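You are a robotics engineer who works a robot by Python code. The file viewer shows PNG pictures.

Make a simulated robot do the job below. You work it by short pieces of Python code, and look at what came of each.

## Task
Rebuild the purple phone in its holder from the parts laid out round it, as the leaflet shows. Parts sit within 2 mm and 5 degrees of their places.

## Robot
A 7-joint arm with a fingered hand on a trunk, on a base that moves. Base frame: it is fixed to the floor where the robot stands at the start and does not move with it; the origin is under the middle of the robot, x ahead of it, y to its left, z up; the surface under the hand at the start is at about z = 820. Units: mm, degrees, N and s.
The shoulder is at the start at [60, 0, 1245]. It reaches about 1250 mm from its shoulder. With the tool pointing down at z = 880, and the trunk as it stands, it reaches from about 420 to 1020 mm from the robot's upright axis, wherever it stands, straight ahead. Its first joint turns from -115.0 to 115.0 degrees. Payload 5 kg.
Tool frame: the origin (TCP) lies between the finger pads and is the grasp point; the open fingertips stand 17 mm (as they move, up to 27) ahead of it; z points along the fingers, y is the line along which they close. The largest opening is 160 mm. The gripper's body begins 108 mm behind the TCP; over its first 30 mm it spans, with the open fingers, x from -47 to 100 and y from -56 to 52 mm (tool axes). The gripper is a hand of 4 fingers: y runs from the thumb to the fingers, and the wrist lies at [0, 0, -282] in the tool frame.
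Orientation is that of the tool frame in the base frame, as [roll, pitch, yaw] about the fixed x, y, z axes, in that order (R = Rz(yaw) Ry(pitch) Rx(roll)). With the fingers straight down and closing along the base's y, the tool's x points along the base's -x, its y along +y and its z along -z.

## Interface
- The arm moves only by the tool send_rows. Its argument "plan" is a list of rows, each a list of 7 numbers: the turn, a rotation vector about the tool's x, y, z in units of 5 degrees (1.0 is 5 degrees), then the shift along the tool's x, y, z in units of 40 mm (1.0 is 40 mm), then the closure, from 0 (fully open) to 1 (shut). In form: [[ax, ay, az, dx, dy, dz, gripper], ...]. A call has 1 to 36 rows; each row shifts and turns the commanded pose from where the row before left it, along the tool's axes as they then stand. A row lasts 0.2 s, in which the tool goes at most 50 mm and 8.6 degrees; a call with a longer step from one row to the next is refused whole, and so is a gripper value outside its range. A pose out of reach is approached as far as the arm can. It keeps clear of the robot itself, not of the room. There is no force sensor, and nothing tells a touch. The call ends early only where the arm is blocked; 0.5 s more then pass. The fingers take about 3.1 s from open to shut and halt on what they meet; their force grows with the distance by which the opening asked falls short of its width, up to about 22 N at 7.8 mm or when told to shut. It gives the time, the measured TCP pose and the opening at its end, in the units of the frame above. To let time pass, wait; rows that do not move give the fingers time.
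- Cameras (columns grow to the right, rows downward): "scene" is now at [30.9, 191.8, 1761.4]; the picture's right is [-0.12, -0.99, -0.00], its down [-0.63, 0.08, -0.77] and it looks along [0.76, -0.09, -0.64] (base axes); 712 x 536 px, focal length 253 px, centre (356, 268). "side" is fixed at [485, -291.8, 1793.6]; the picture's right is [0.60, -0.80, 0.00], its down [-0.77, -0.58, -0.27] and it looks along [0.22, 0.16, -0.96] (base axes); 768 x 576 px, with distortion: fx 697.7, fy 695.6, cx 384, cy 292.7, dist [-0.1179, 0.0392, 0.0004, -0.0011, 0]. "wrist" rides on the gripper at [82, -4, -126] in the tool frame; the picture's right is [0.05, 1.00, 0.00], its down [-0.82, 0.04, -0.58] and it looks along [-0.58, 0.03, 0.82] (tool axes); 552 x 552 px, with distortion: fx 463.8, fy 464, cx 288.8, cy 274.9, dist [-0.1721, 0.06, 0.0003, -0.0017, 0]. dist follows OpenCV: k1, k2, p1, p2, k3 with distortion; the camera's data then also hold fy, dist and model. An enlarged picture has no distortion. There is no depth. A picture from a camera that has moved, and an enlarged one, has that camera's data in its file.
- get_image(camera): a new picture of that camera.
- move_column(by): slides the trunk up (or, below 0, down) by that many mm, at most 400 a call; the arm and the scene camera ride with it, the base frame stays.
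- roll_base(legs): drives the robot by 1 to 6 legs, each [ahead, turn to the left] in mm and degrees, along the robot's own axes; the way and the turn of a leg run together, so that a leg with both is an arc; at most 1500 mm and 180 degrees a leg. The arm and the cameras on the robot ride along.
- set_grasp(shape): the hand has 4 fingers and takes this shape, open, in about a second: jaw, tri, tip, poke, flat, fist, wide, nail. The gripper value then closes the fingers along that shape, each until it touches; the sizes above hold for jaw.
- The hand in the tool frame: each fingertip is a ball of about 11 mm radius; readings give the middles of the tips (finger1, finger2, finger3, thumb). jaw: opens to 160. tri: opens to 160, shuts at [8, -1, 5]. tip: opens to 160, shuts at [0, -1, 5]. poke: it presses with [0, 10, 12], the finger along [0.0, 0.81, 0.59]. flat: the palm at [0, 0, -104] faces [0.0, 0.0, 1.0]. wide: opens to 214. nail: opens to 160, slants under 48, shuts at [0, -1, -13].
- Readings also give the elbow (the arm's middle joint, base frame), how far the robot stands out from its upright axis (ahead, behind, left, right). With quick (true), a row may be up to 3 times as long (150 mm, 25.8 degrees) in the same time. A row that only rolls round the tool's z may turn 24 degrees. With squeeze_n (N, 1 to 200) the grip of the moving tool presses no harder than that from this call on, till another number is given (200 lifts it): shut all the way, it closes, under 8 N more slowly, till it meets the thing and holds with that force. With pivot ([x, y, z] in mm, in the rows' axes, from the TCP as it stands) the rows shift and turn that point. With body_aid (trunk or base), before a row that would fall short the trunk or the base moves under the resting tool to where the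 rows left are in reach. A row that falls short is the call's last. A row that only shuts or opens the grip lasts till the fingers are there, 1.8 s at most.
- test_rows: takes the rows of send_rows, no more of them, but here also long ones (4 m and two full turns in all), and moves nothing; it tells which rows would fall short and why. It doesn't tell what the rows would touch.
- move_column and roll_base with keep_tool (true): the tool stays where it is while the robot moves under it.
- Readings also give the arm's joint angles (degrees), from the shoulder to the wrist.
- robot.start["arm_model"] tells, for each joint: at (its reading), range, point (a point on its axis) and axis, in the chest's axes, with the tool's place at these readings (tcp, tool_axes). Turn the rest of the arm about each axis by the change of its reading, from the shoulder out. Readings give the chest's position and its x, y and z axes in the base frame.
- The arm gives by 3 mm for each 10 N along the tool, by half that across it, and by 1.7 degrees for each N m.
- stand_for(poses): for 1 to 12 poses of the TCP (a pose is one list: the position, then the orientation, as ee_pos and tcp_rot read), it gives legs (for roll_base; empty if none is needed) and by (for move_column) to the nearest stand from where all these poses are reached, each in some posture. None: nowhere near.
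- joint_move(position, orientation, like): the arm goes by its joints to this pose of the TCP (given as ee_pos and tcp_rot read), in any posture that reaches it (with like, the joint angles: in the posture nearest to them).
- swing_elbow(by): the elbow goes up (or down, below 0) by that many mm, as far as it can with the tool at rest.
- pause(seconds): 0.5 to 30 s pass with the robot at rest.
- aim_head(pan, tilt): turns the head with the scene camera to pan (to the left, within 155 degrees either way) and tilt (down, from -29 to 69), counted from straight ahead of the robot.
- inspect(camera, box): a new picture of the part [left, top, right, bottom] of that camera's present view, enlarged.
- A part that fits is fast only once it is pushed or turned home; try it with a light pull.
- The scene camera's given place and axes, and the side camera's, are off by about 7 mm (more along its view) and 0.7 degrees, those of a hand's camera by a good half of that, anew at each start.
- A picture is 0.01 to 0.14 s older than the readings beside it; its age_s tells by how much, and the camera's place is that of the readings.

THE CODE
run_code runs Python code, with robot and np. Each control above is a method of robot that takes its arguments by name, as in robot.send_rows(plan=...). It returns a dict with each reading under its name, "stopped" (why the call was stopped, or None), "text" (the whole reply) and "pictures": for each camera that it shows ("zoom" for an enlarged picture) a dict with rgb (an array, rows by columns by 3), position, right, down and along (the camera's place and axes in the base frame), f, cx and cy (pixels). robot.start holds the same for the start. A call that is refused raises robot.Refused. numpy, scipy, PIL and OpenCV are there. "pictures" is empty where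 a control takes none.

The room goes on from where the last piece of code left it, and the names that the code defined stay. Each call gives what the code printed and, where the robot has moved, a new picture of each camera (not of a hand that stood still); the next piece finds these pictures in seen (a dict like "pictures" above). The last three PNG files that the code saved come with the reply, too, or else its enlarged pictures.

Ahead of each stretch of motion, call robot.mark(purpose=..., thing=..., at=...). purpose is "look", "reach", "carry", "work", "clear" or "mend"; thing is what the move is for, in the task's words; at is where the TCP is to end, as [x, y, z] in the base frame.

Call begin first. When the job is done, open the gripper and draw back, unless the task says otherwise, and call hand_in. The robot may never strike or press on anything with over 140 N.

Request:
begin()

```text
The code runs in /workdir/runs/start0.
t: 0.0
ee_pos: [460.5, -556.7, 1108.2]
tcp_rot: [-179.9, 0.0, 180.0]
opening: 160.1
shape: jaw
fingertips: [[30.4, 90.8, 7.5], [0.6, 89.6, 7.1], [-31.2, 90.4, 7.3], [-0.3, -91.7, 4.1]]
joint angles: [71.9, 33.9, 24.1, 97.1, -16.6, 52.5, -131.2]
elbow: [173.2, -288.5, 1638.7]
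trunk travel left (down, up): [-600.0, 390.0]
robot x, y, heading: [-0.7, -1.0, 0.2]
stands out: [527.0, 310.0, 350.0, 665.0]
chest position: [0.5, -0.5, 1244.4]
chest axes: [[1.0, 0.0, 0.0], [0.0, 1.0, 0.0002], [0.0, -0.0002, 1.0]]
head pan, tilt: [-6.9, 39.7]
at 0 s; pictures: scene, wrist, side
```

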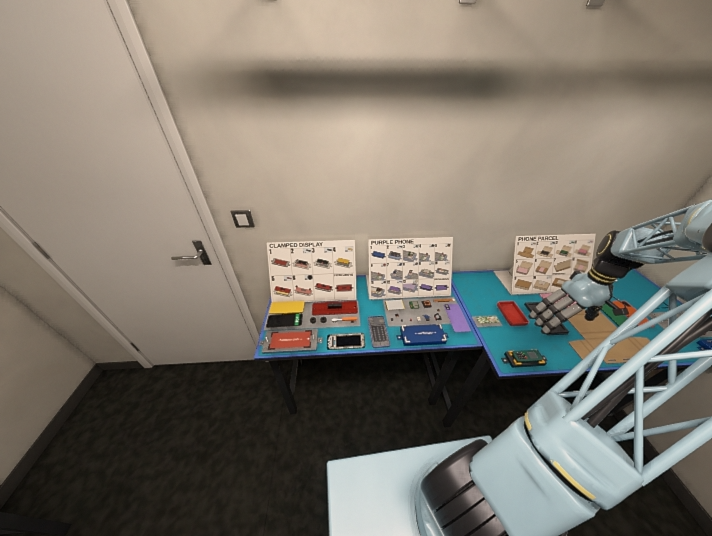

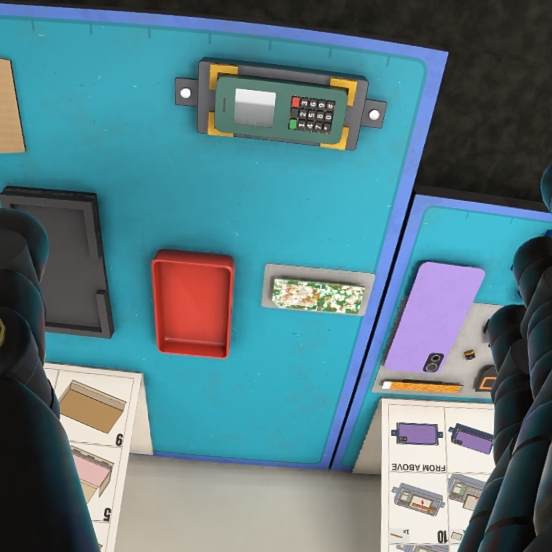

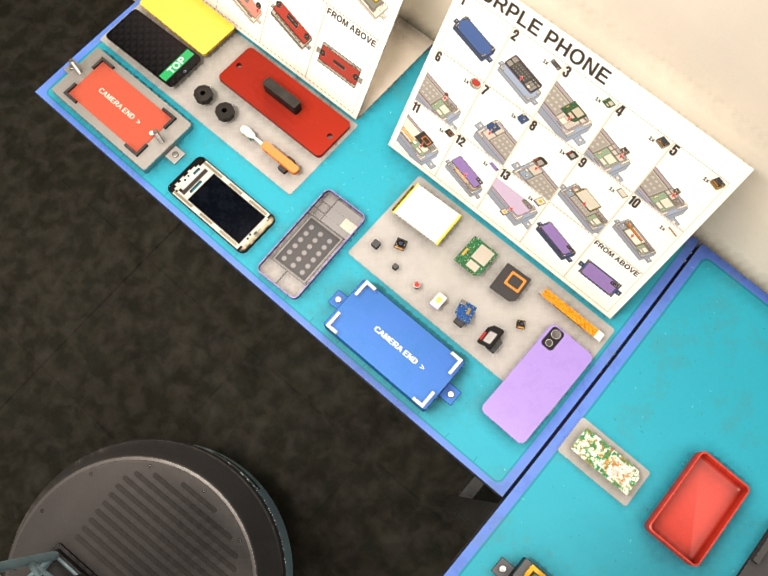

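```python
from PIL import Image
import json
print(robot.start.keys())
print(robot.start['arm_model'])
for k,v in robot.start['pictures'].items():
    print(k,{a:b for a,b in v.items() if a!='rgb'})
def zoom(cam,box,name=None):
    r=robot.inspect(camera=cam,box=box)
    p=r['pictures']['zoom']
    if name: Image.fromarray(p['rgb']).save(name)
    return p
z1=zoom('scene',[360,230,460,305],'z1.png')
z2=zoom('side',[380,0,768,330],'z2.png')
z3=zoom('side',[250,160,630,450],'z3.png')
print(z1['rgb'].shape,{a:b for a,b in z1.items() if a!='rgb'})
```

```text
dict_keys(['stopped', 'text', 't', 'ee_pos', 'tcp_rot', 'opening', 'shape', 'fingertips', 'joint angles', 'elbow', 'trunk travel left (down, up)', 'robot x, y, heading', 'stands out', 'chest position', 'chest axes', 'head pan, tilt', 'pictures', 'arm_model'])
{'at': [71.93, 33.87, 24.15, 97.14, -16.62, 52.53, -131.22], 'range': [[-112.0, 112.0], [-18.0, 155.0], [-147.0, 147.0], [2.0, 147.0], [-164.0, 164.0], [-115.0, 115.0], [-172.0, 172.0]], 'point': [[59.9, 0.2, -99.9], [59.9, 0.2, 0.1], [85.8, -79.1, 124.4], [173.2, -289.9, 392.6], [272.1, -392.9, 335.9], [459.3, -556.8, 145.4], [459.4, -556.8, 75.4]], 'axis': [[0.0, -0.0002, -1.0], [0.9507, 0.3102, 0.0], [0.1728, -0.5298, 0.8304], [0.7622, 0.6059, 0.2279], [0.5976, -0.523, -0.6077], [0.6591, 0.7521, 0.0008], [0.0011, 0.0002, -1.0]], 'slides': [False, False, False, False, False, False, False], 'tcp': [459.6, -556.7, -136.3], 'tool_axes': [[-1.0, 0.0001, -0.0011], [0.0001, 1.0, 0.0002], [0.0011, 0.0002, -1.0]]}
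scene {'position': array([  30.9,  191.8, 1761.4]), 'right': array([-1.206e-01, -9.927e-01, -2.000e-04]), 'down': array([-0.6345,  0.0772, -0.7691]), 'along': array([ 0.7635, -0.0926, -0.6392]), 'f': 253.3, 'cx': 356.0, 'cy': 268.0, 'age_s': 0.019}
wrist {'position': array([ 377.8, -563.3, 1234.2]), 'right': array([-0.0523,  0.9987,  0.0018]), 'down': array([0.815 , 0.0417, 0.578 ]), 'along': array([ 0.5771,  0.0317, -0.8161]), 'f': 463.8, 'cx': 288.8, 'cy': 274.9, 'fy': 464.0, 'dist': array([-0.1721,  0.06  ,  0.0003, -0.0017,  0.    ]), 'model': 'radial', 'age_s': 0.037}
side {'position': array([ 485. , -291.8, 1793.6]), 'right': array([ 0.5974, -0.8019,  0.    ]), 'down': array([-0.7721, -0.5752, -0.2701]), 'along': array([ 0.2166,  0.1614, -0.9628]), 'f': 697.7, 'cx': 384.0, 'cy': 292.7, 'fy': 695.6, 'dist': array([-0.1179,  0.0392,  0.0004, -0.0011,  0.    ]), 'model': 'radial', 'age_s': 0.094}
(536, 712, 3) {'position': array([  30.9,  191.8, 1761.4]), 'right': array([-1.206e-01, -9.927e-01, -2.000e-04]), 'down': array([-0.6345,  0.0772, -0.7691]), 'along': array([ 0.7635, -0.0926, -0.6392]), 'f': 1803.5, 'cx': -28.5, 'cy': 271.6, 'age_s': 0.019}
at 0 s; pictures: z1.png, z2.png, z3.png
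```

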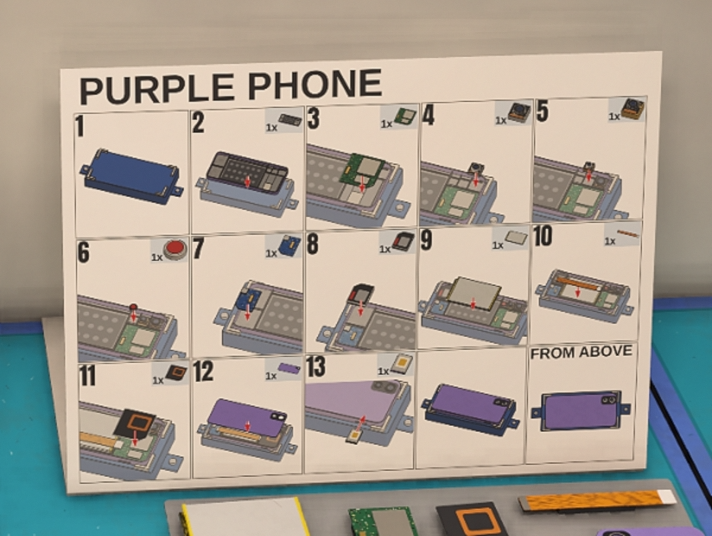

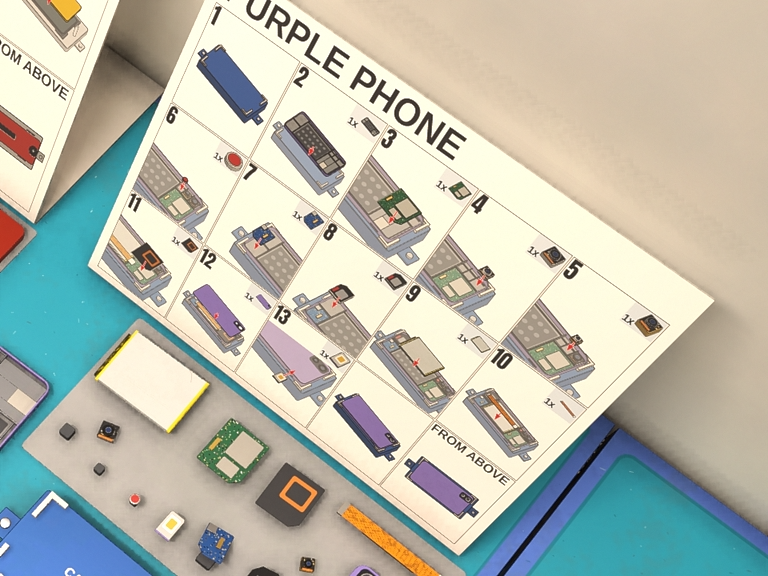

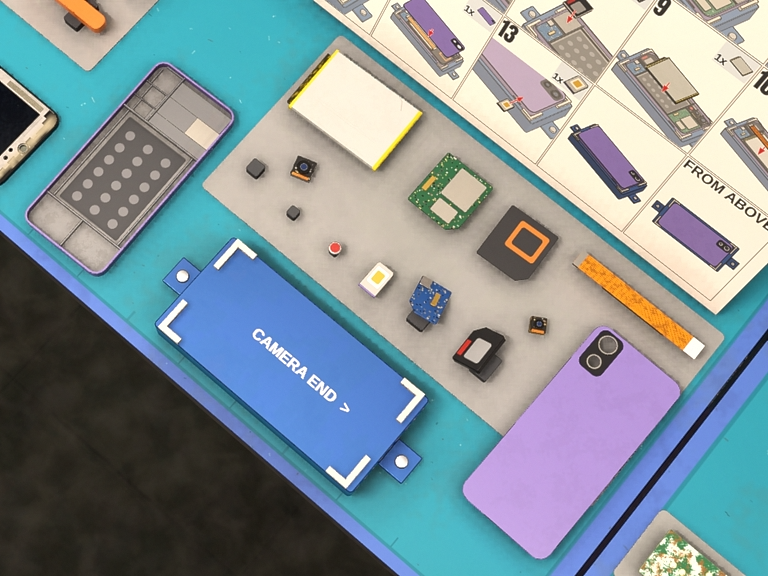

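```python
import cv2
def grid(ims,cols):
    h=max(i.shape[0] for i in ims); w=max(i.shape[1] for i in ims)
    rows=(len(ims)+cols-1)//cols
    G=np.zeros((rows*h,cols*w,3),np.uint8)
    for k,i in enumerate(ims):
        G[(k//cols)*h:(k//cols)*h+i.shape[0],(k%cols)*w:(k%cols)*w+i.shape[1]]=i
    return G
def zc(cam,u,v,w):
    W,H={'side':(768,576),'scene':(712,536),'wrist':(552,552)}[cam]
    h=w*H/W
    return zoom(cam,[u-w/2,v-h/2,u+w/2,v+h/2])
pan={1:(475,35),2:(522,72),3:(570,110),4:(617,147),5:(670,187),6:(445,95),7:(495,135),8:(540,170),9:(587,203),10:(637,236),11:(422,138),12:(468,172),13:(513,205),14:(556,242),15:(601,278)}
P={k:zc('side',u,v,128) for k,(u,v) in pan.items()}
def rot(im,a):
    h,w=im.shape[:2]
    return cv2.warpAffine(im,cv2.getRotationMatrix2D((w/2,h/2),a,1),(w,h),flags=cv2.INTER_CUBIC)
Image.fromarray(grid([rot(P[k]['rgb'],37) for k in (2,3,4,5)],2)).save('a.png')
Image.fromarray(grid([rot(P[k]['rgb'],37) for k in (6,7,8,9)],2)).save('b.png')
Image.fromarray(grid([rot(P[k]['rgb'],37) for k in (10,11,12,13)],2)).save('c.png')
```

```text
Traceback (most recent call last):
  File "code2", line 15, in <module>
    P={k:zc('side',u,v,128) for k,(u,v) in pan.items()}
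         ~~^^^^^^^^^^^^^^^^
  File "code2", line 13, in zc
    return zoom(cam,[u-w/2,v-h/2,u+w/2,v+h/2])
  File "code1", line 9, in zoom
    r=robot.inspect(camera=cam,box=box)
Refused: -13.0 is not a number from 0 to 576
at 0 s; pictures: none, as the robot has not moved
```

```python
def zc(cam,u,v,w):
    W,H={'side':(768,576),'scene':(712,536),'wrist':(552,552)}[cam]
    h=w*H/W
    l=min(max(u-w/2,0),W-w); t=min(max(v-h/2,0),H-h)
    return zoom(cam,[l,t,l+w,t+h])
P={k:zc('side',u,v,128) for k,(u,v) in pan.items()}
def rot(im,a):
    h,w=im.shape[:2]
    return cv2.warpAffine(im,cv2.getRotationMatrix2D((w/2,h/2),a,1),(w,h),flags=cv2.INTER_CUBIC)
Image.fromarray(grid([rot(P[k]['rgb'],37) for k in (2,3,4,5)],2)).save('a.png')
Image.fromarray(grid([rot(P[k]['rgb'],37) for k in (6,7,8,9)],2)).save('b.png')
Image.fromarray(grid([rot(P[k]['rgb'],37) for k in (10,11,12,13)],2)).save('c.png')
```

```text
at 0 s; pictures: a.png, b.png, c.png
```

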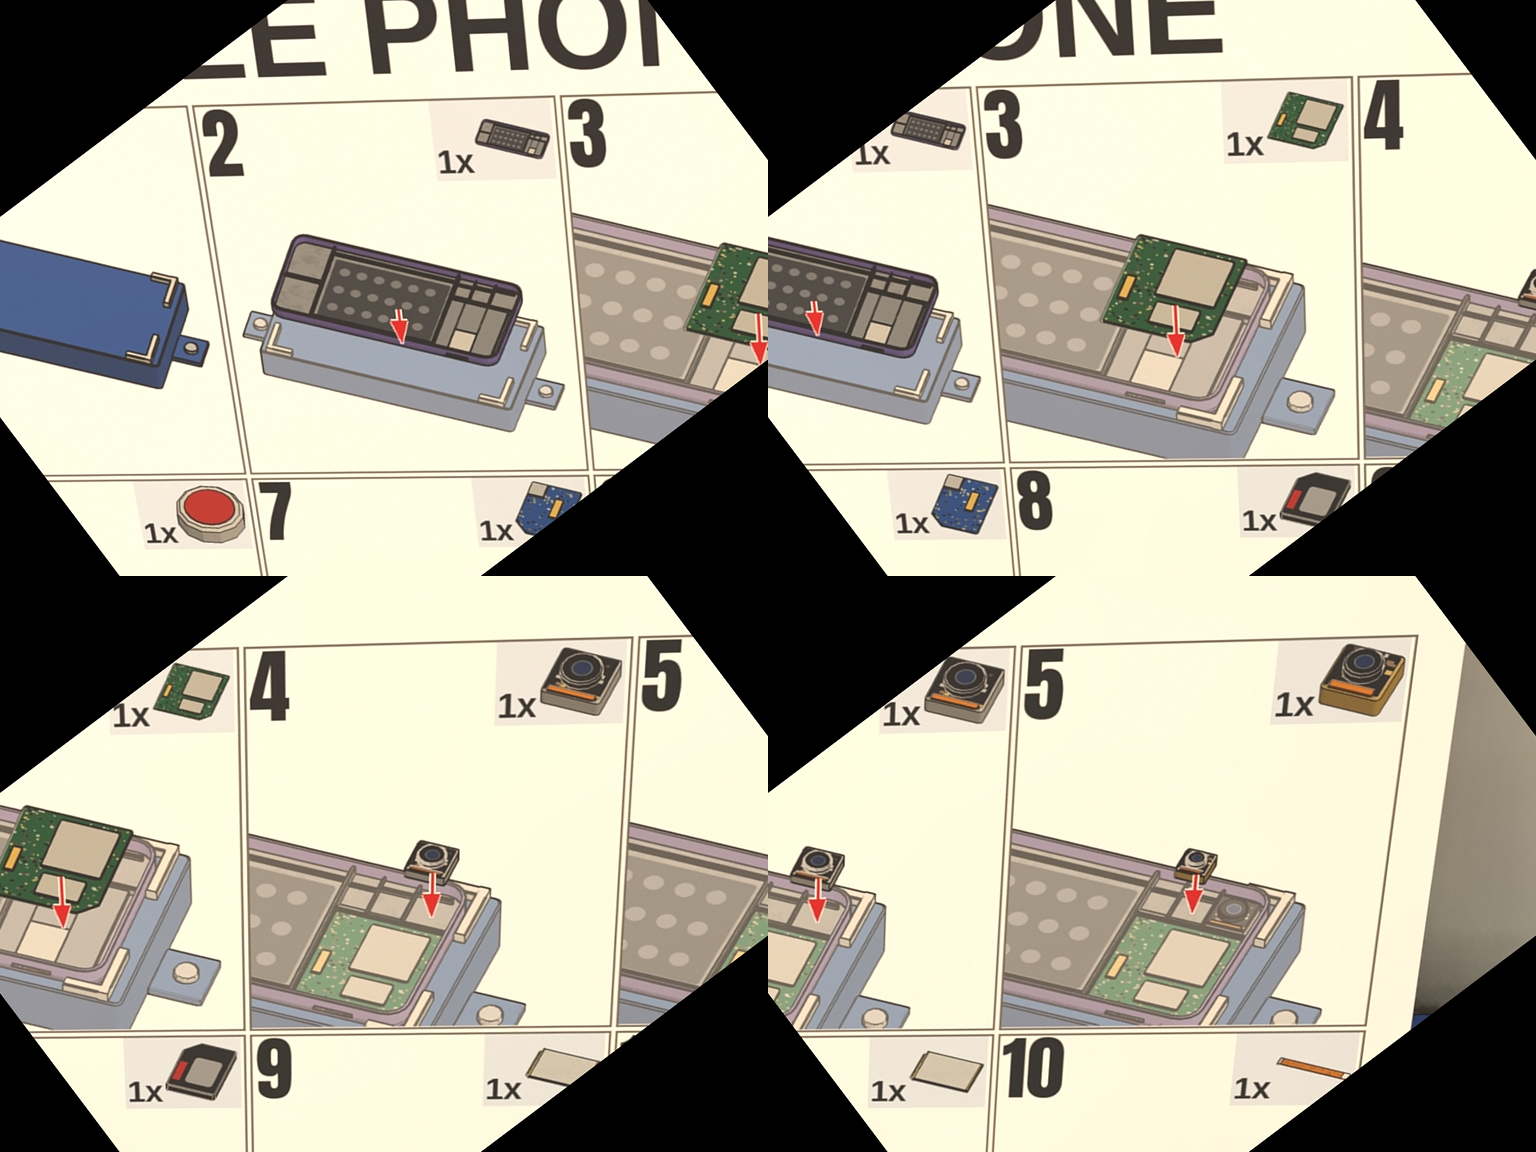

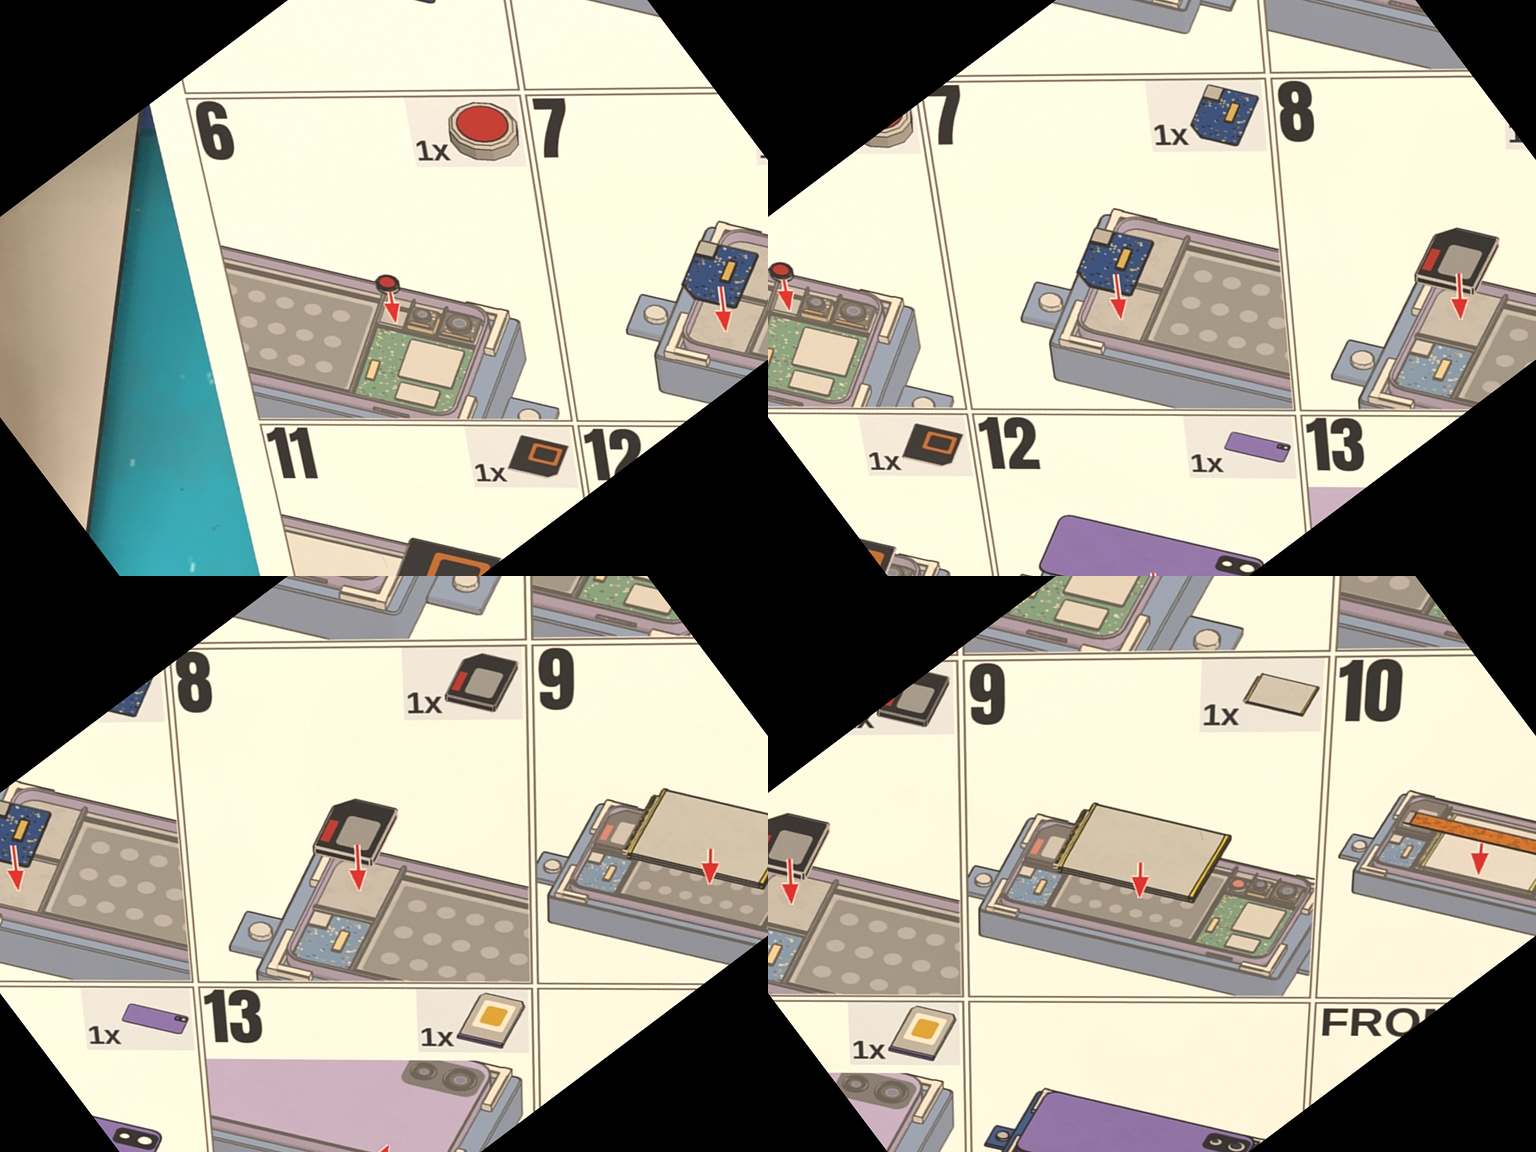

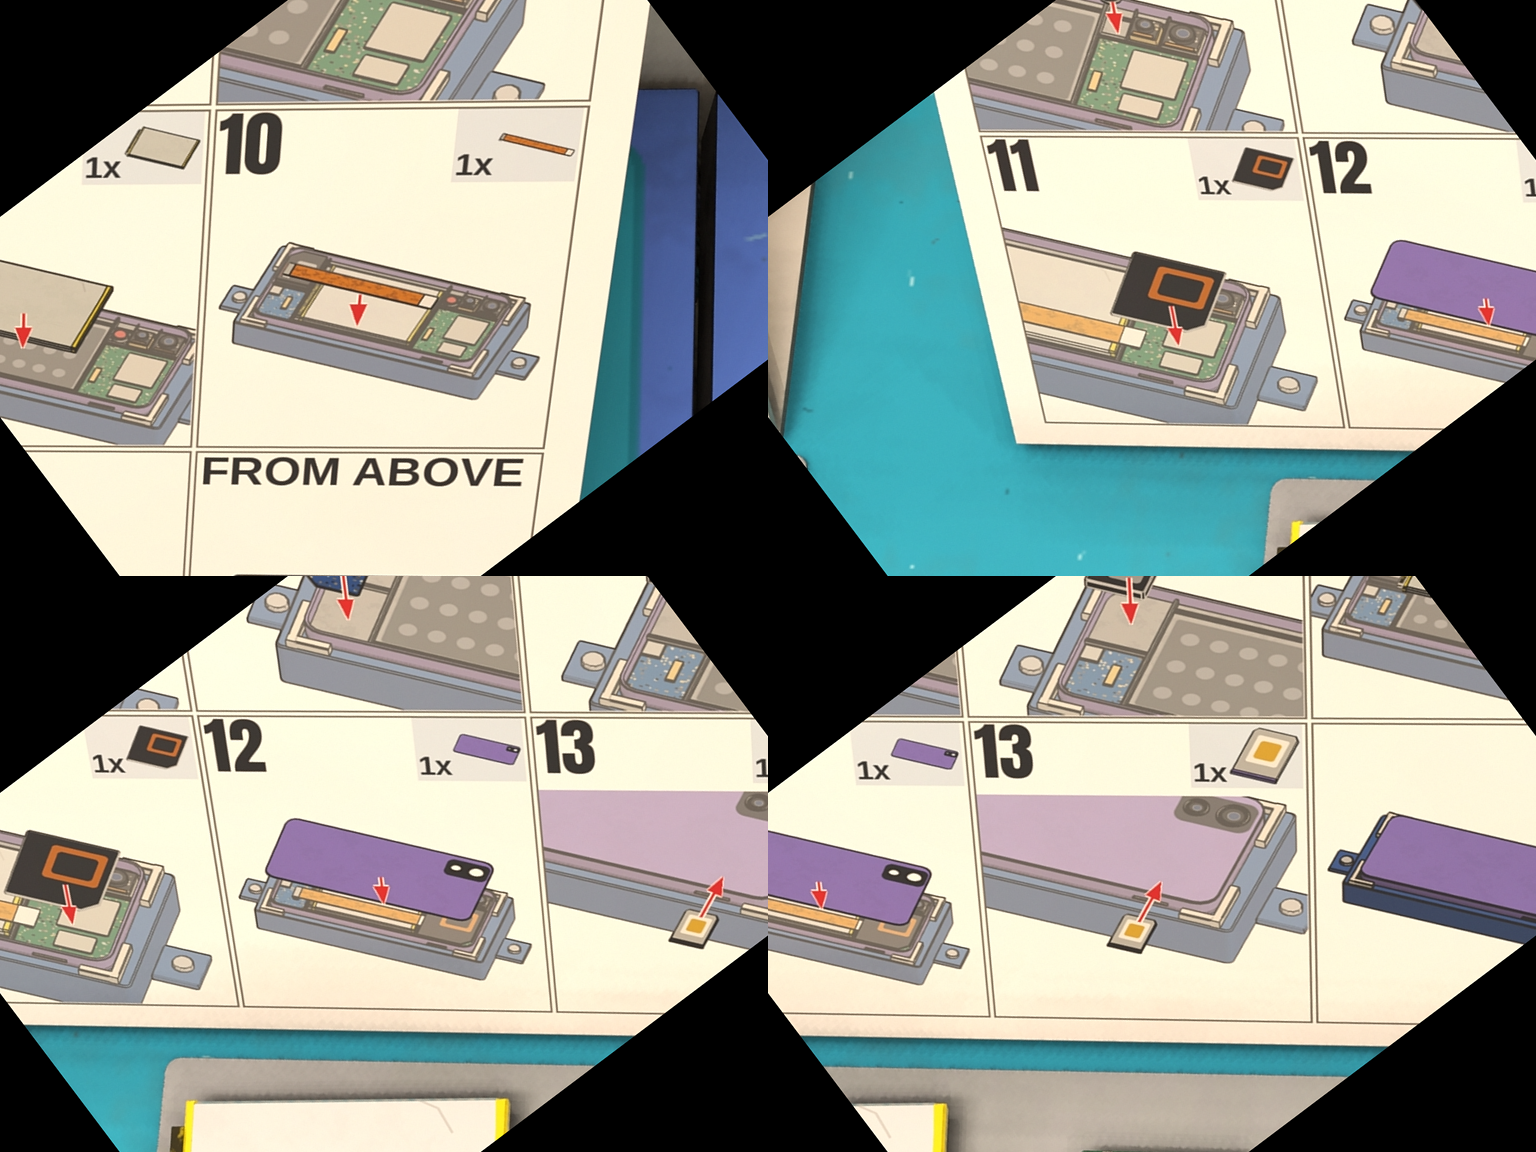

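```python
pts={'frame':(312,243),'small':(400,265),'mid':(460,300),'boards':(490,268),'batt':(427,213),'flex':(570,315),'holderL':(360,310),'holderR':(430,375),'back':(537,383),'spk':(495,330)}
Z={k:zc('side',u,v,128) for k,(u,v) in pts.items()}
Image.fromarray(grid([Z[k]['rgb'] for k in ('frame','small','mid','boards')],2)).save('a.png')
Image.fromarray(grid([Z[k]['rgb'] for k in ('batt','flex','holderL','holderR')],2)).save('b.png')
Image.fromarray(grid([Z[k]['rgb'] for k in ('back','spk')]+[P[14]['rgb'],P[15]['rgb']],2)).save('c.png')
```

```text
at 0 s; pictures: a.png, b.png, c.png
```

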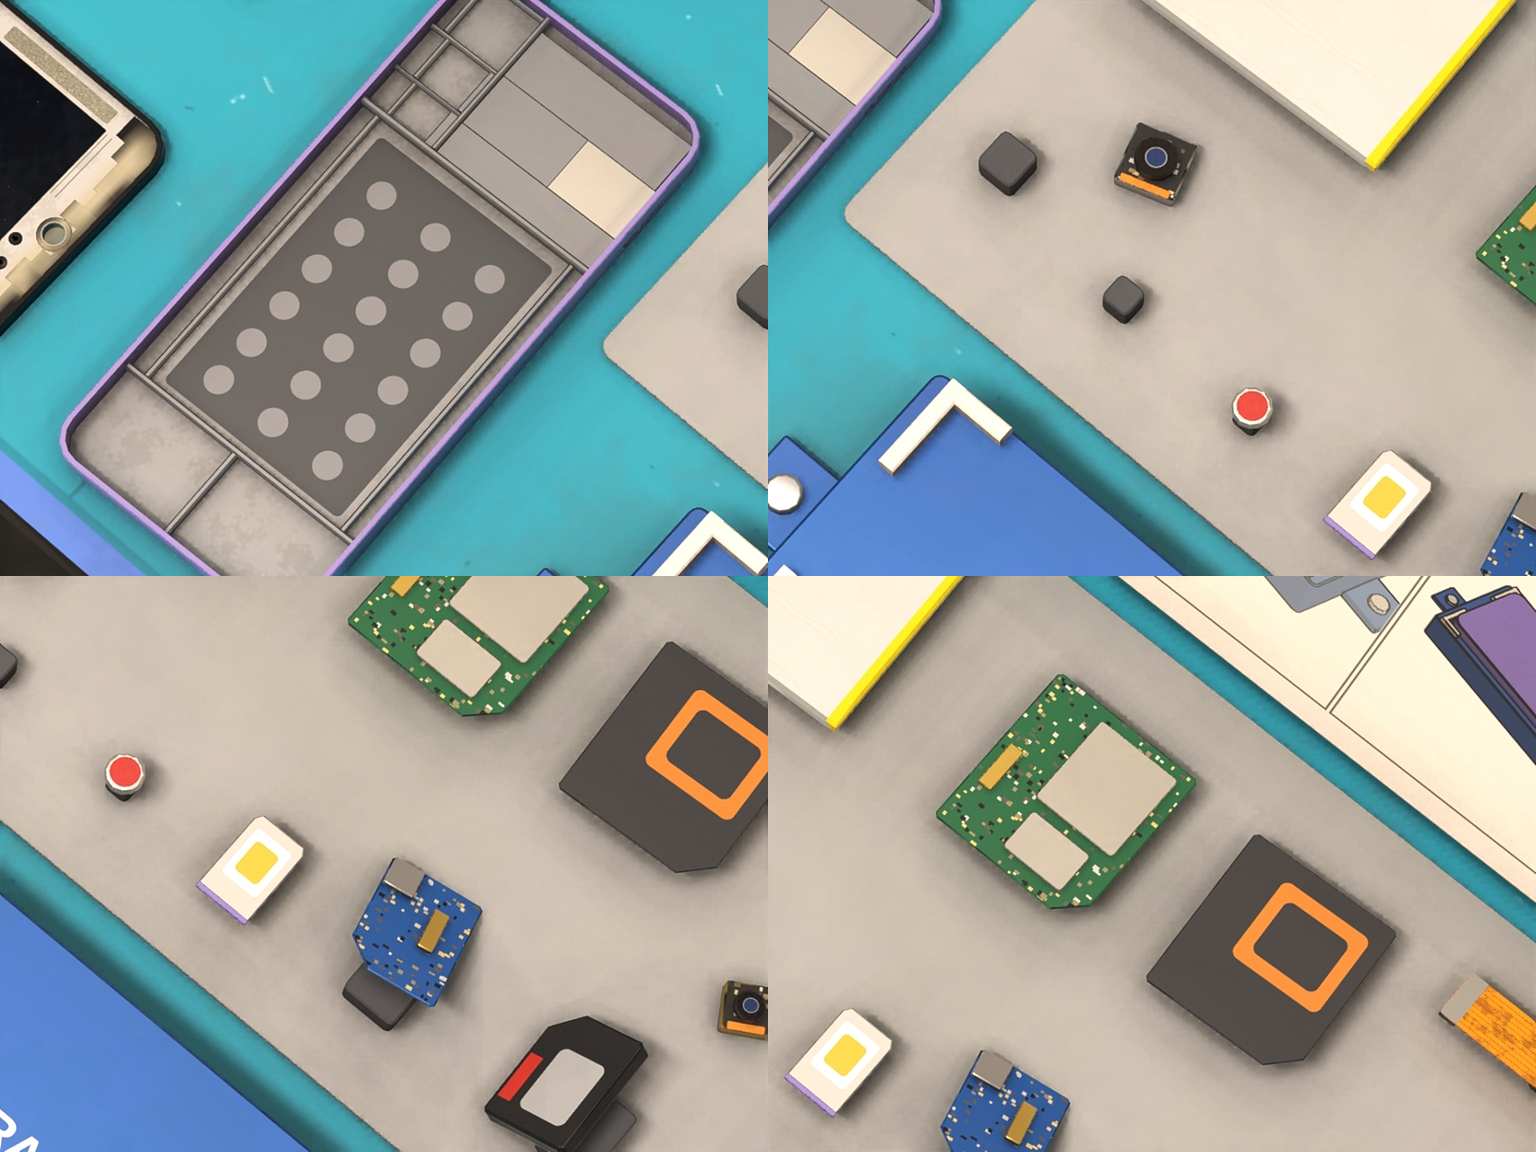

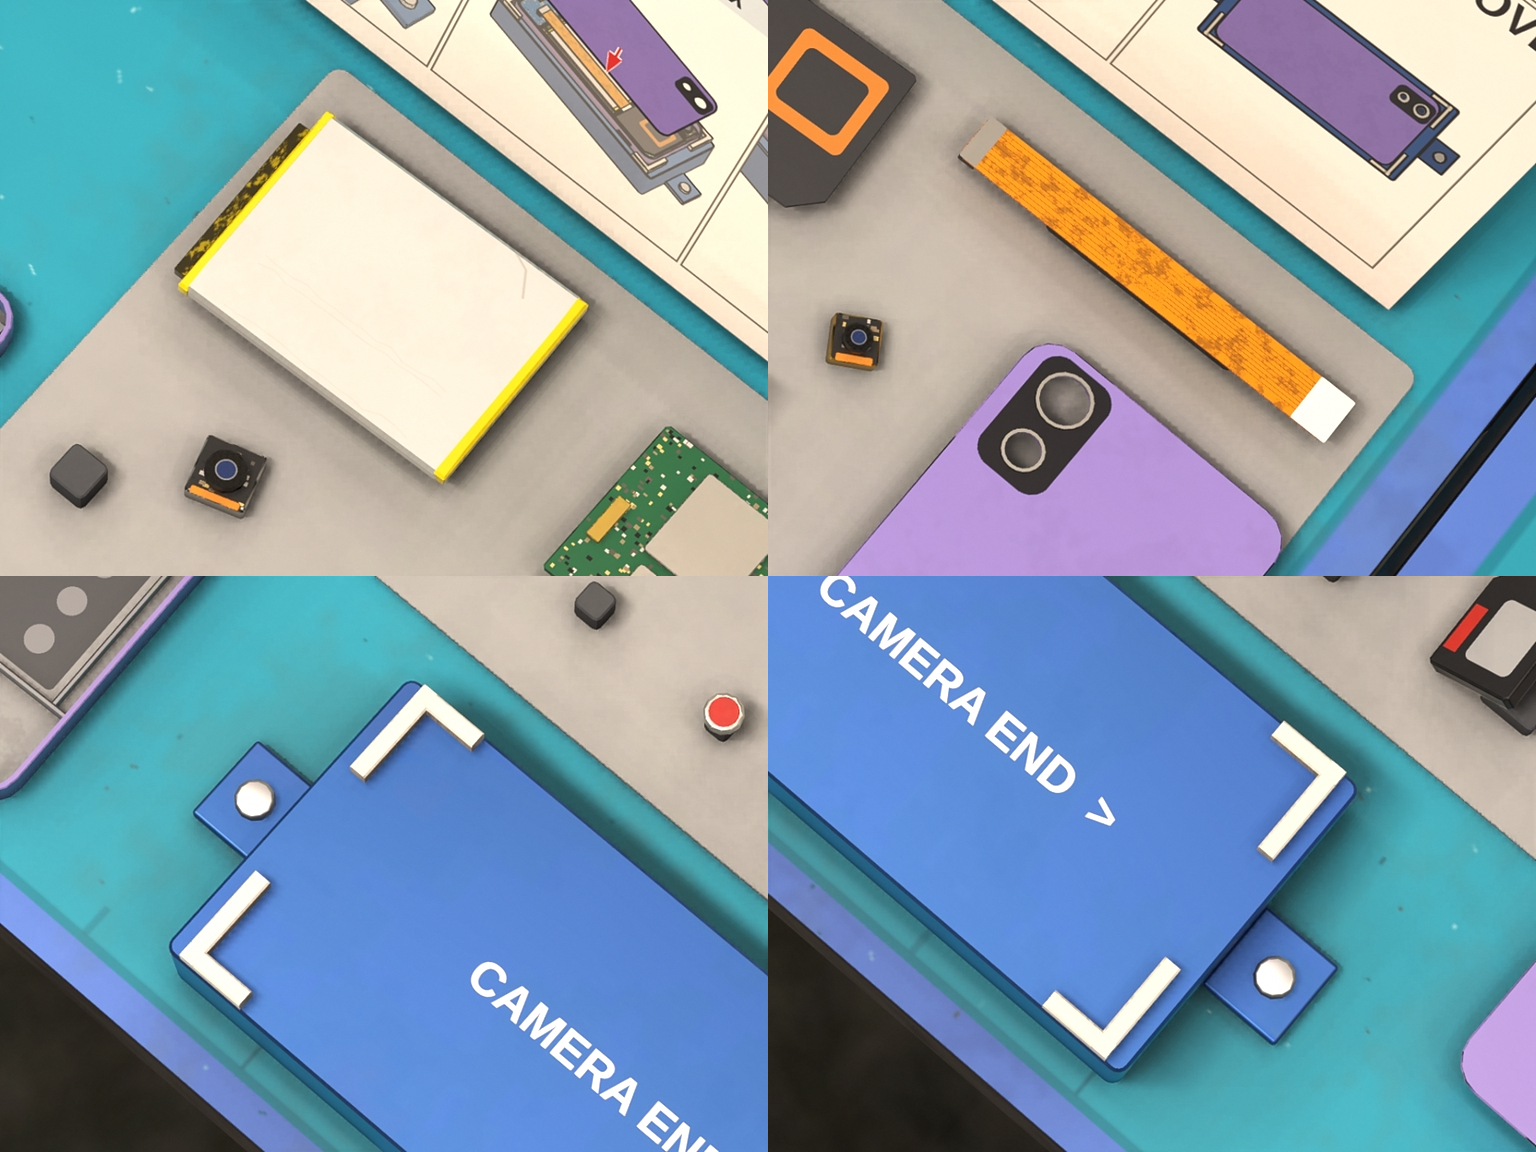

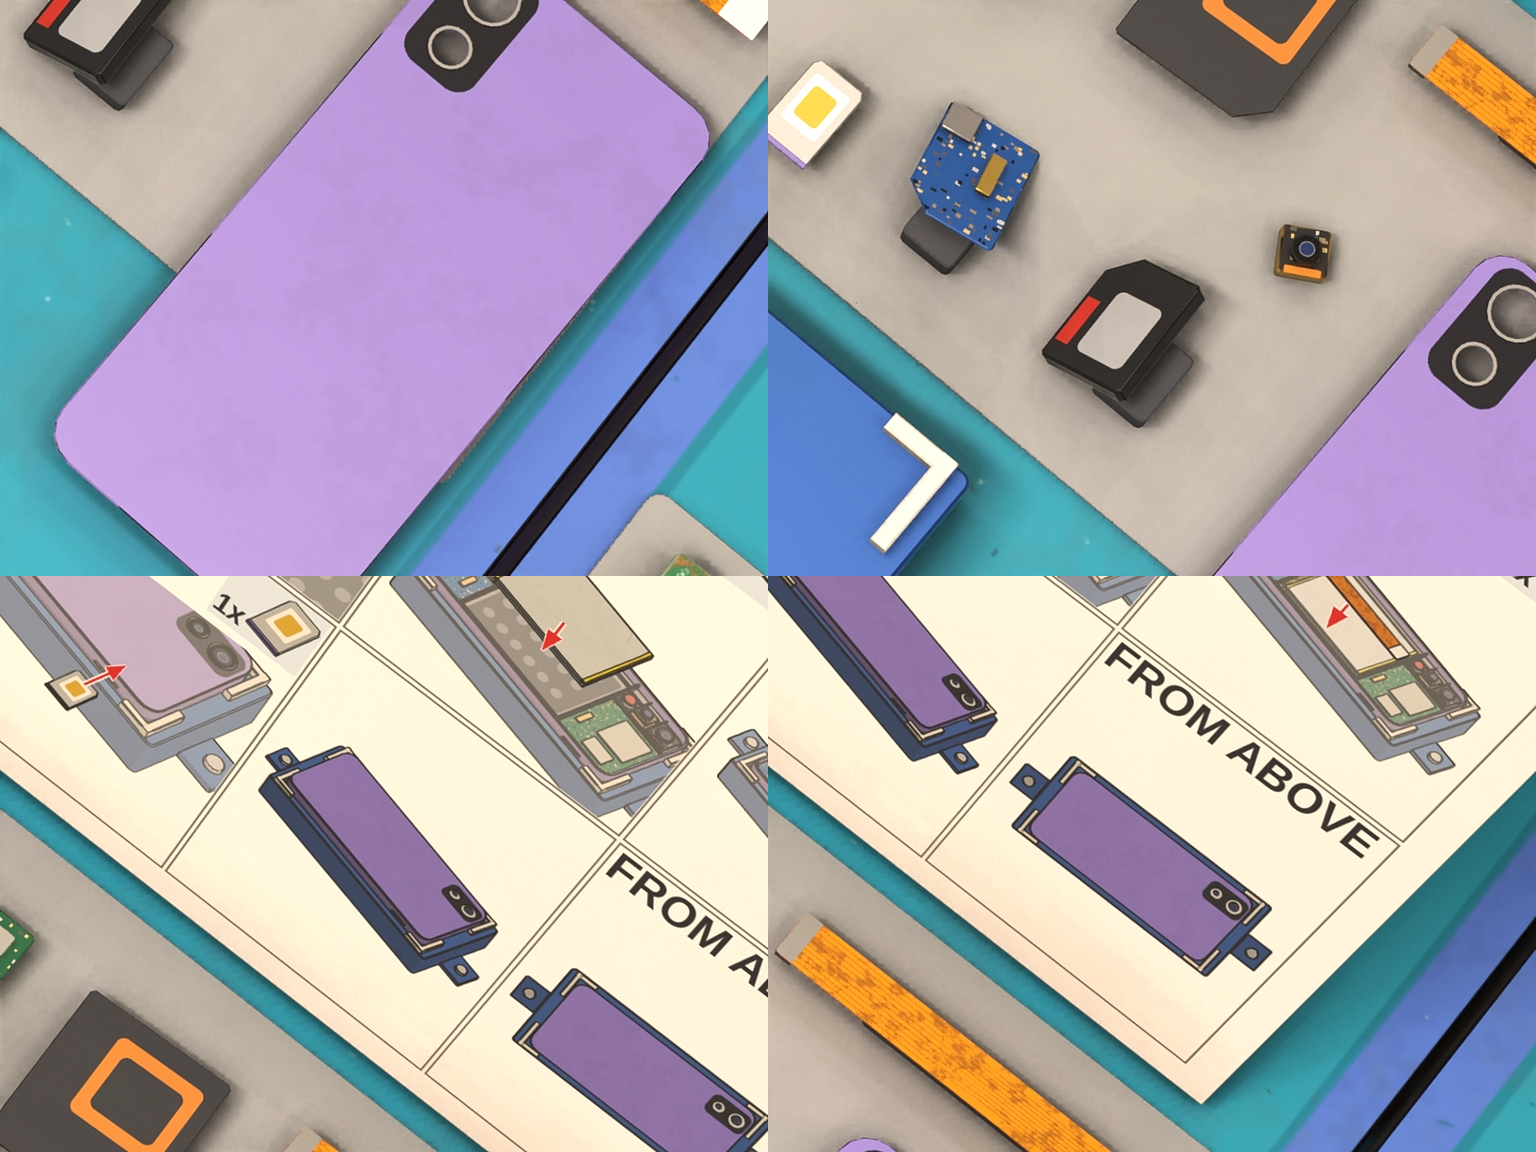

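```python
S={}
for k,(u,v) in {'a':(400,325),'b':(435,318),'c':(425,335)}.items():
    S[k]=zc('scene',u,v,712/8)
    print({a:b for a,b in S[k].items() if a!='rgb'})
up=lambda im,s:cv2.resize(im,None,fx=s,fy=s,interpolation=cv2.INTER_CUBIC)
Image.fromarray(up(S['a']['rgb'],2)).save('a.png')
Image.fromarray(up(S['b']['rgb'],2)).save('b.png')
print({a:b for a,b in Z['mid'].items() if a!='rgb'})
```

```text
{'position': array([  30.9,  191.8, 1761.4]), 'right': array([-1.206e-01, -9.927e-01, -2.000e-04]), 'down': array([-0.6345,  0.0772, -0.7691]), 'along': array([ 0.7635, -0.0926, -0.6392]), 'f': 2026.5, 'cx': 4.0, 'cy': -188.0, 'age_s': 0.019}
{'position': array([  30.9,  191.8, 1761.4]), 'right': array([-1.206e-01, -9.927e-01, -2.000e-04]), 'down': array([-0.6345,  0.0772, -0.7691]), 'along': array([ 0.7635, -0.0926, -0.6392]), 'f': 2026.5, 'cx': -276.0, 'cy': -132.0, 'age_s': 0.019}
{'position': array([  30.9,  191.8, 1761.4]), 'right': array([-1.206e-01, -9.927e-01, -2.000e-04]), 'down': array([-0.6345,  0.0772, -0.7691]), 'along': array([ 0.7635, -0.0926, -0.6392]), 'f': 2026.5, 'cx': -196.0, 'cy': -268.0, 'age_s': 0.019}
{'position': array([ 485. , -291.8, 1793.6]), 'right': array([ 0.5974, -0.8019,  0.    ]), 'down': array([-0.7721, -0.5752, -0.2701]), 'along': array([ 0.2166,  0.1614, -0.9628]), 'f': 4150.4, 'cx': -70.6, 'cy': 244.1, 'age_s': 0.094}
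at 0 s; pictures: a.png, b.png
```

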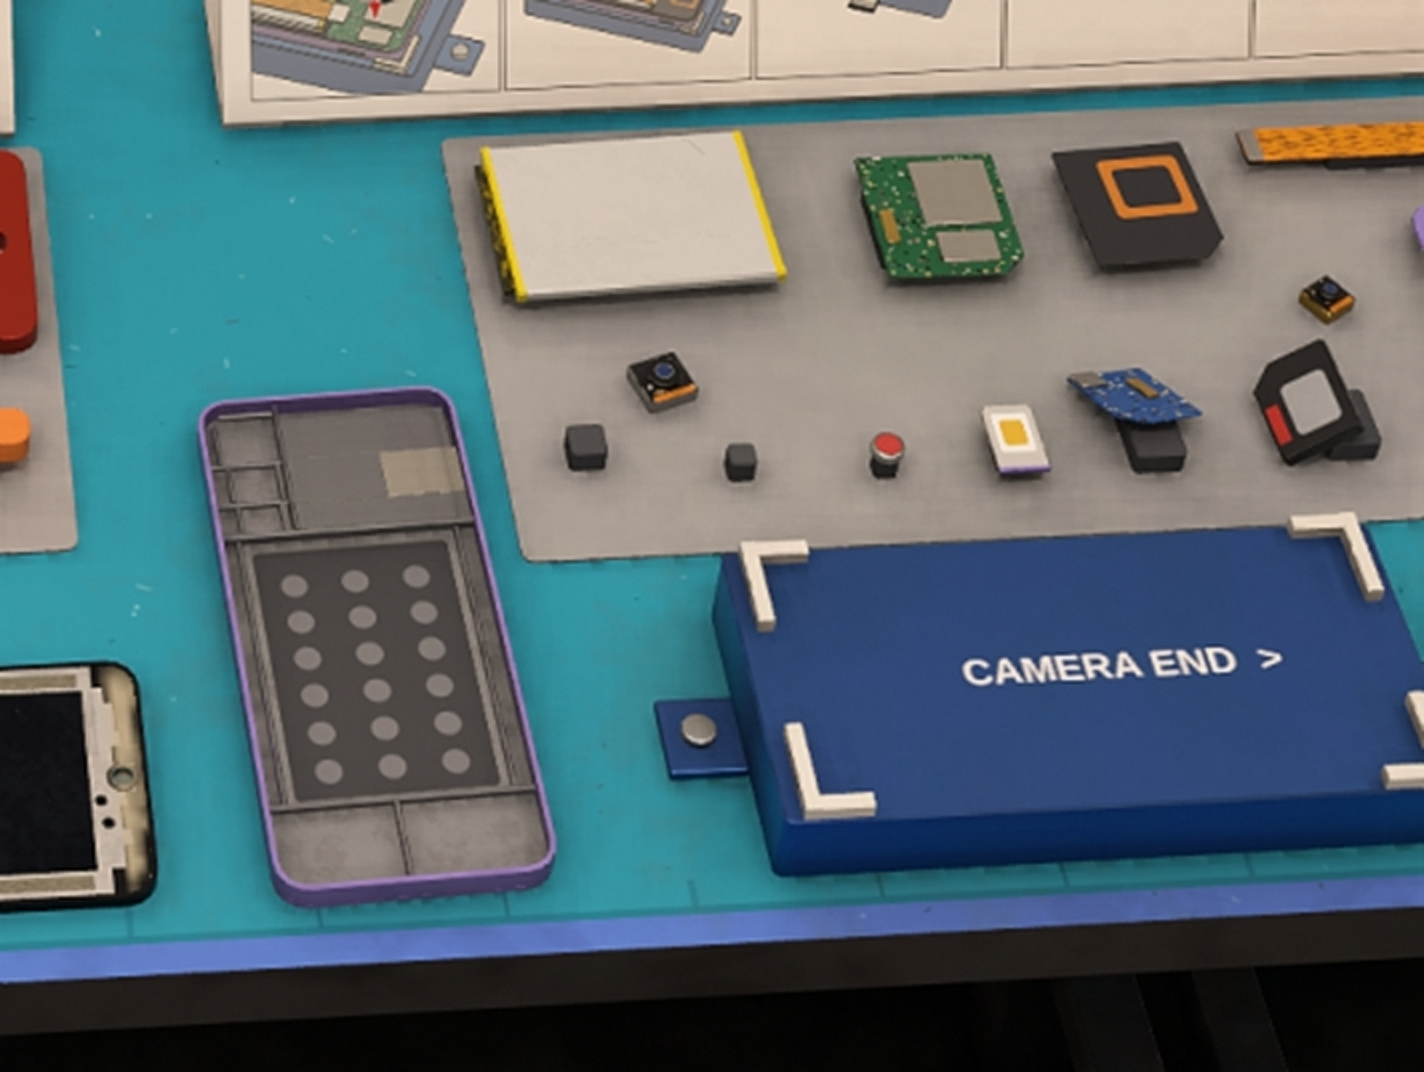

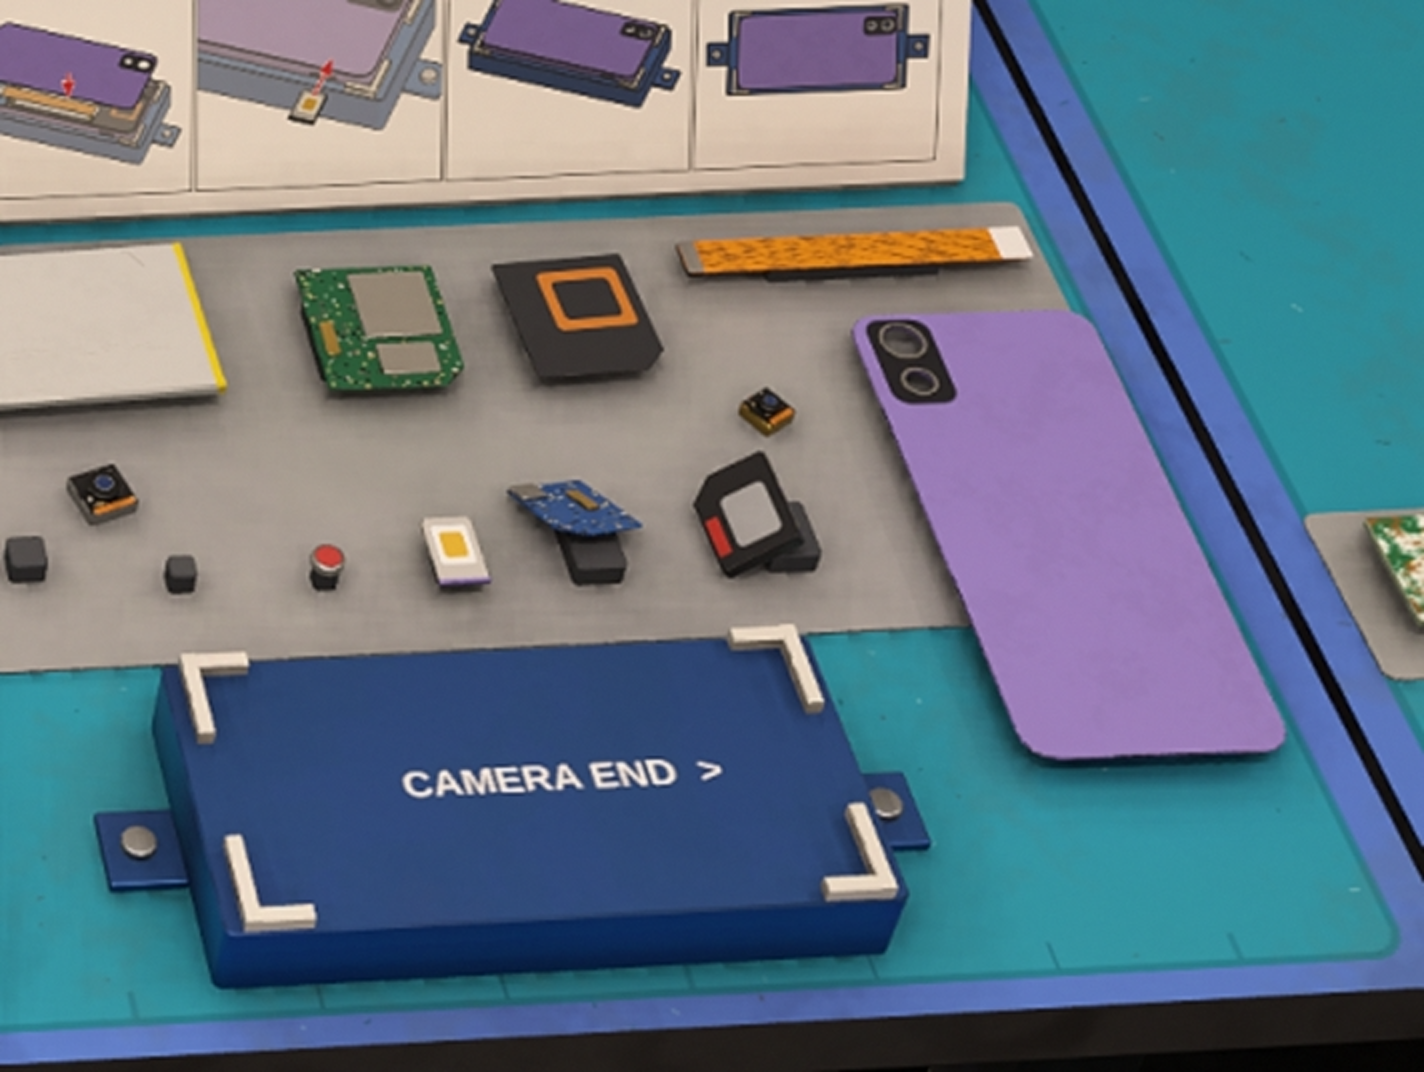

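```python
from scipy.spatial.transform import Rotation as Rot
from scipy.optimize import least_squares
import pickle
def camR(p):
    M=np.array([p['right'],p['down'],p['along']],float).T
    U,_,Vt=np.linalg.svd(M); return U@Vt
def proj(p,X):
    X=np.asarray(X,float); q=(X-p['position'])@camR(p)
    x=q[...,0]/q[...,2]; y=q[...,1]/q[...,2]
    if p.get('dist') is not None:
        k1,k2,p1,p2,k3=p['dist']; r2=x*x+y*y; s=1+k1*r2+k2*r2*r2+k3*r2**3
        x,y=x*s+2*p1*x*y+p2*(r2+2*x*x), y*s+p1*(r2+2*y*y)+2*p2*x*y
    return np.stack([p['cx']+p['f']*x,p['cy']+p.get('fy',p['f'])*y],-1)
def ray(p,uv):
    uv=np.asarray(uv,float)
    xd=(uv[...,0]-p['cx'])/p['f']; yd=(uv[...,1]-p['cy'])/p.get('fy',p['f'])
    x,y=xd.copy(),yd.copy()
    if p.get('dist') is not None:
        k1,k2,p1,p2,k3=p['dist']
        for _ in range(20):
            r2=x*x+y*y; s=1+k1*r2+k2*r2*r2+k3*r2**3
            x=(xd-2*p1*x*y-p2*(r2+2*x*x))/s; y=(yd-p1*(r2+2*y*y)-2*p2*x*y)/s
    d=np.stack([x,y,np.ones_like(x)],-1)@camR(p).T
    return d/np.linalg.norm(d,axis=-1,keepdims=True)
def onz(p,uv,z):
    d=ray(p,uv); t=(z-p['position'][2])/d[...,2]
    return p['position']+d*np.asarray(t)[...,None]
def tri(obs):
    A=np.zeros((3,3));b=np.zeros(3)
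    for p,uv in obs:
        d=ray(p,uv);M=np.eye(3)-np.outer(d,d);A+=M;b+=M@p['position']
    X=np.linalg.solve(A,b)
    return X,[np.linalg.norm(np.cross(X-p['position'],ray(p,uv))) for p,uv in obs]
def ortho(ps,x0,x1,y0,y1,z,s,gridstep=10):
    # up = +x, left = +y
    H=int((x1-x0)*s);W=int((y1-y0)*s)
    yy,xx=np.meshgrid(y1-(np.arange(W)+.5)/s,x1-(np.arange(H)+.5)/s)
    X=np.stack([xx,yy,np.full_like(xx,z)],-1)
    out=np.zeros((H,W,3),np.uint8);best=np.full((H,W),-1e9)
    for p in ps:
        uv=proj(p,X).astype(np.float32)-0.5;h,w=p['rgb'].shape[:2]
        m=np.minimum(np.minimum(uv[...,0],w-1-uv[...,0]),np.minimum(uv[...,1],h-1-uv[...,1]))
        im=cv2.remap(p['rgb'],uv[...,0],uv[...,1],cv2.INTER_CUBIC)
        k=(m>0)&(m>best);out[k]=im[k];best[k]=m[k]
    if gridstep:
        for x in np.arange(np.ceil(x0/gridstep)*gridstep,x1,gridstep):
            r=int((x1-x)*s);cv2.line(out,(0,r),(8,r),(255,0,0),1);cv2.putText(out,'%g'%x,(10,r+4),0,0.35,(255,0,0),1)
        for y in np.arange(np.ceil(y0/gridstep)*gridstep,y1,gridstep):
            c=int((y1-y)*s);cv2.line(out,(c,0),(c,8),(255,0,0),1);cv2.putText(out,'%g'%y,(c-12,20),0,0.35,(255,0,0),1)
    return out
def save(im,n): Image.fromarray(im).save(n)
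side0=robot.start['pictures']['side']
print(onz(side0,np.array([[312,243],[395,345],[537,383],[427,213],[600,335],[500,495]]),820))
SM=[]
for u in range(290,640,100):
    for v in range(200,460,72):
        SM.append(zc('side',u,v,128))
save(ortho(SM,540,820,-300,170,820,3.2,20),'a.png')
```

```text
[[ 701.83092435    2.74723615  820.        ]
 [ 651.31361969 -187.37151563  820.        ]
 [ 726.59793171 -380.75905756  820.        ]
 [ 842.53573995 -105.92708038  820.        ]
 [ 839.29355111 -416.4967835   820.        ]
 [ 568.88749288 -425.66614903  820.        ]]
at 0 s; pictures: a.png
```

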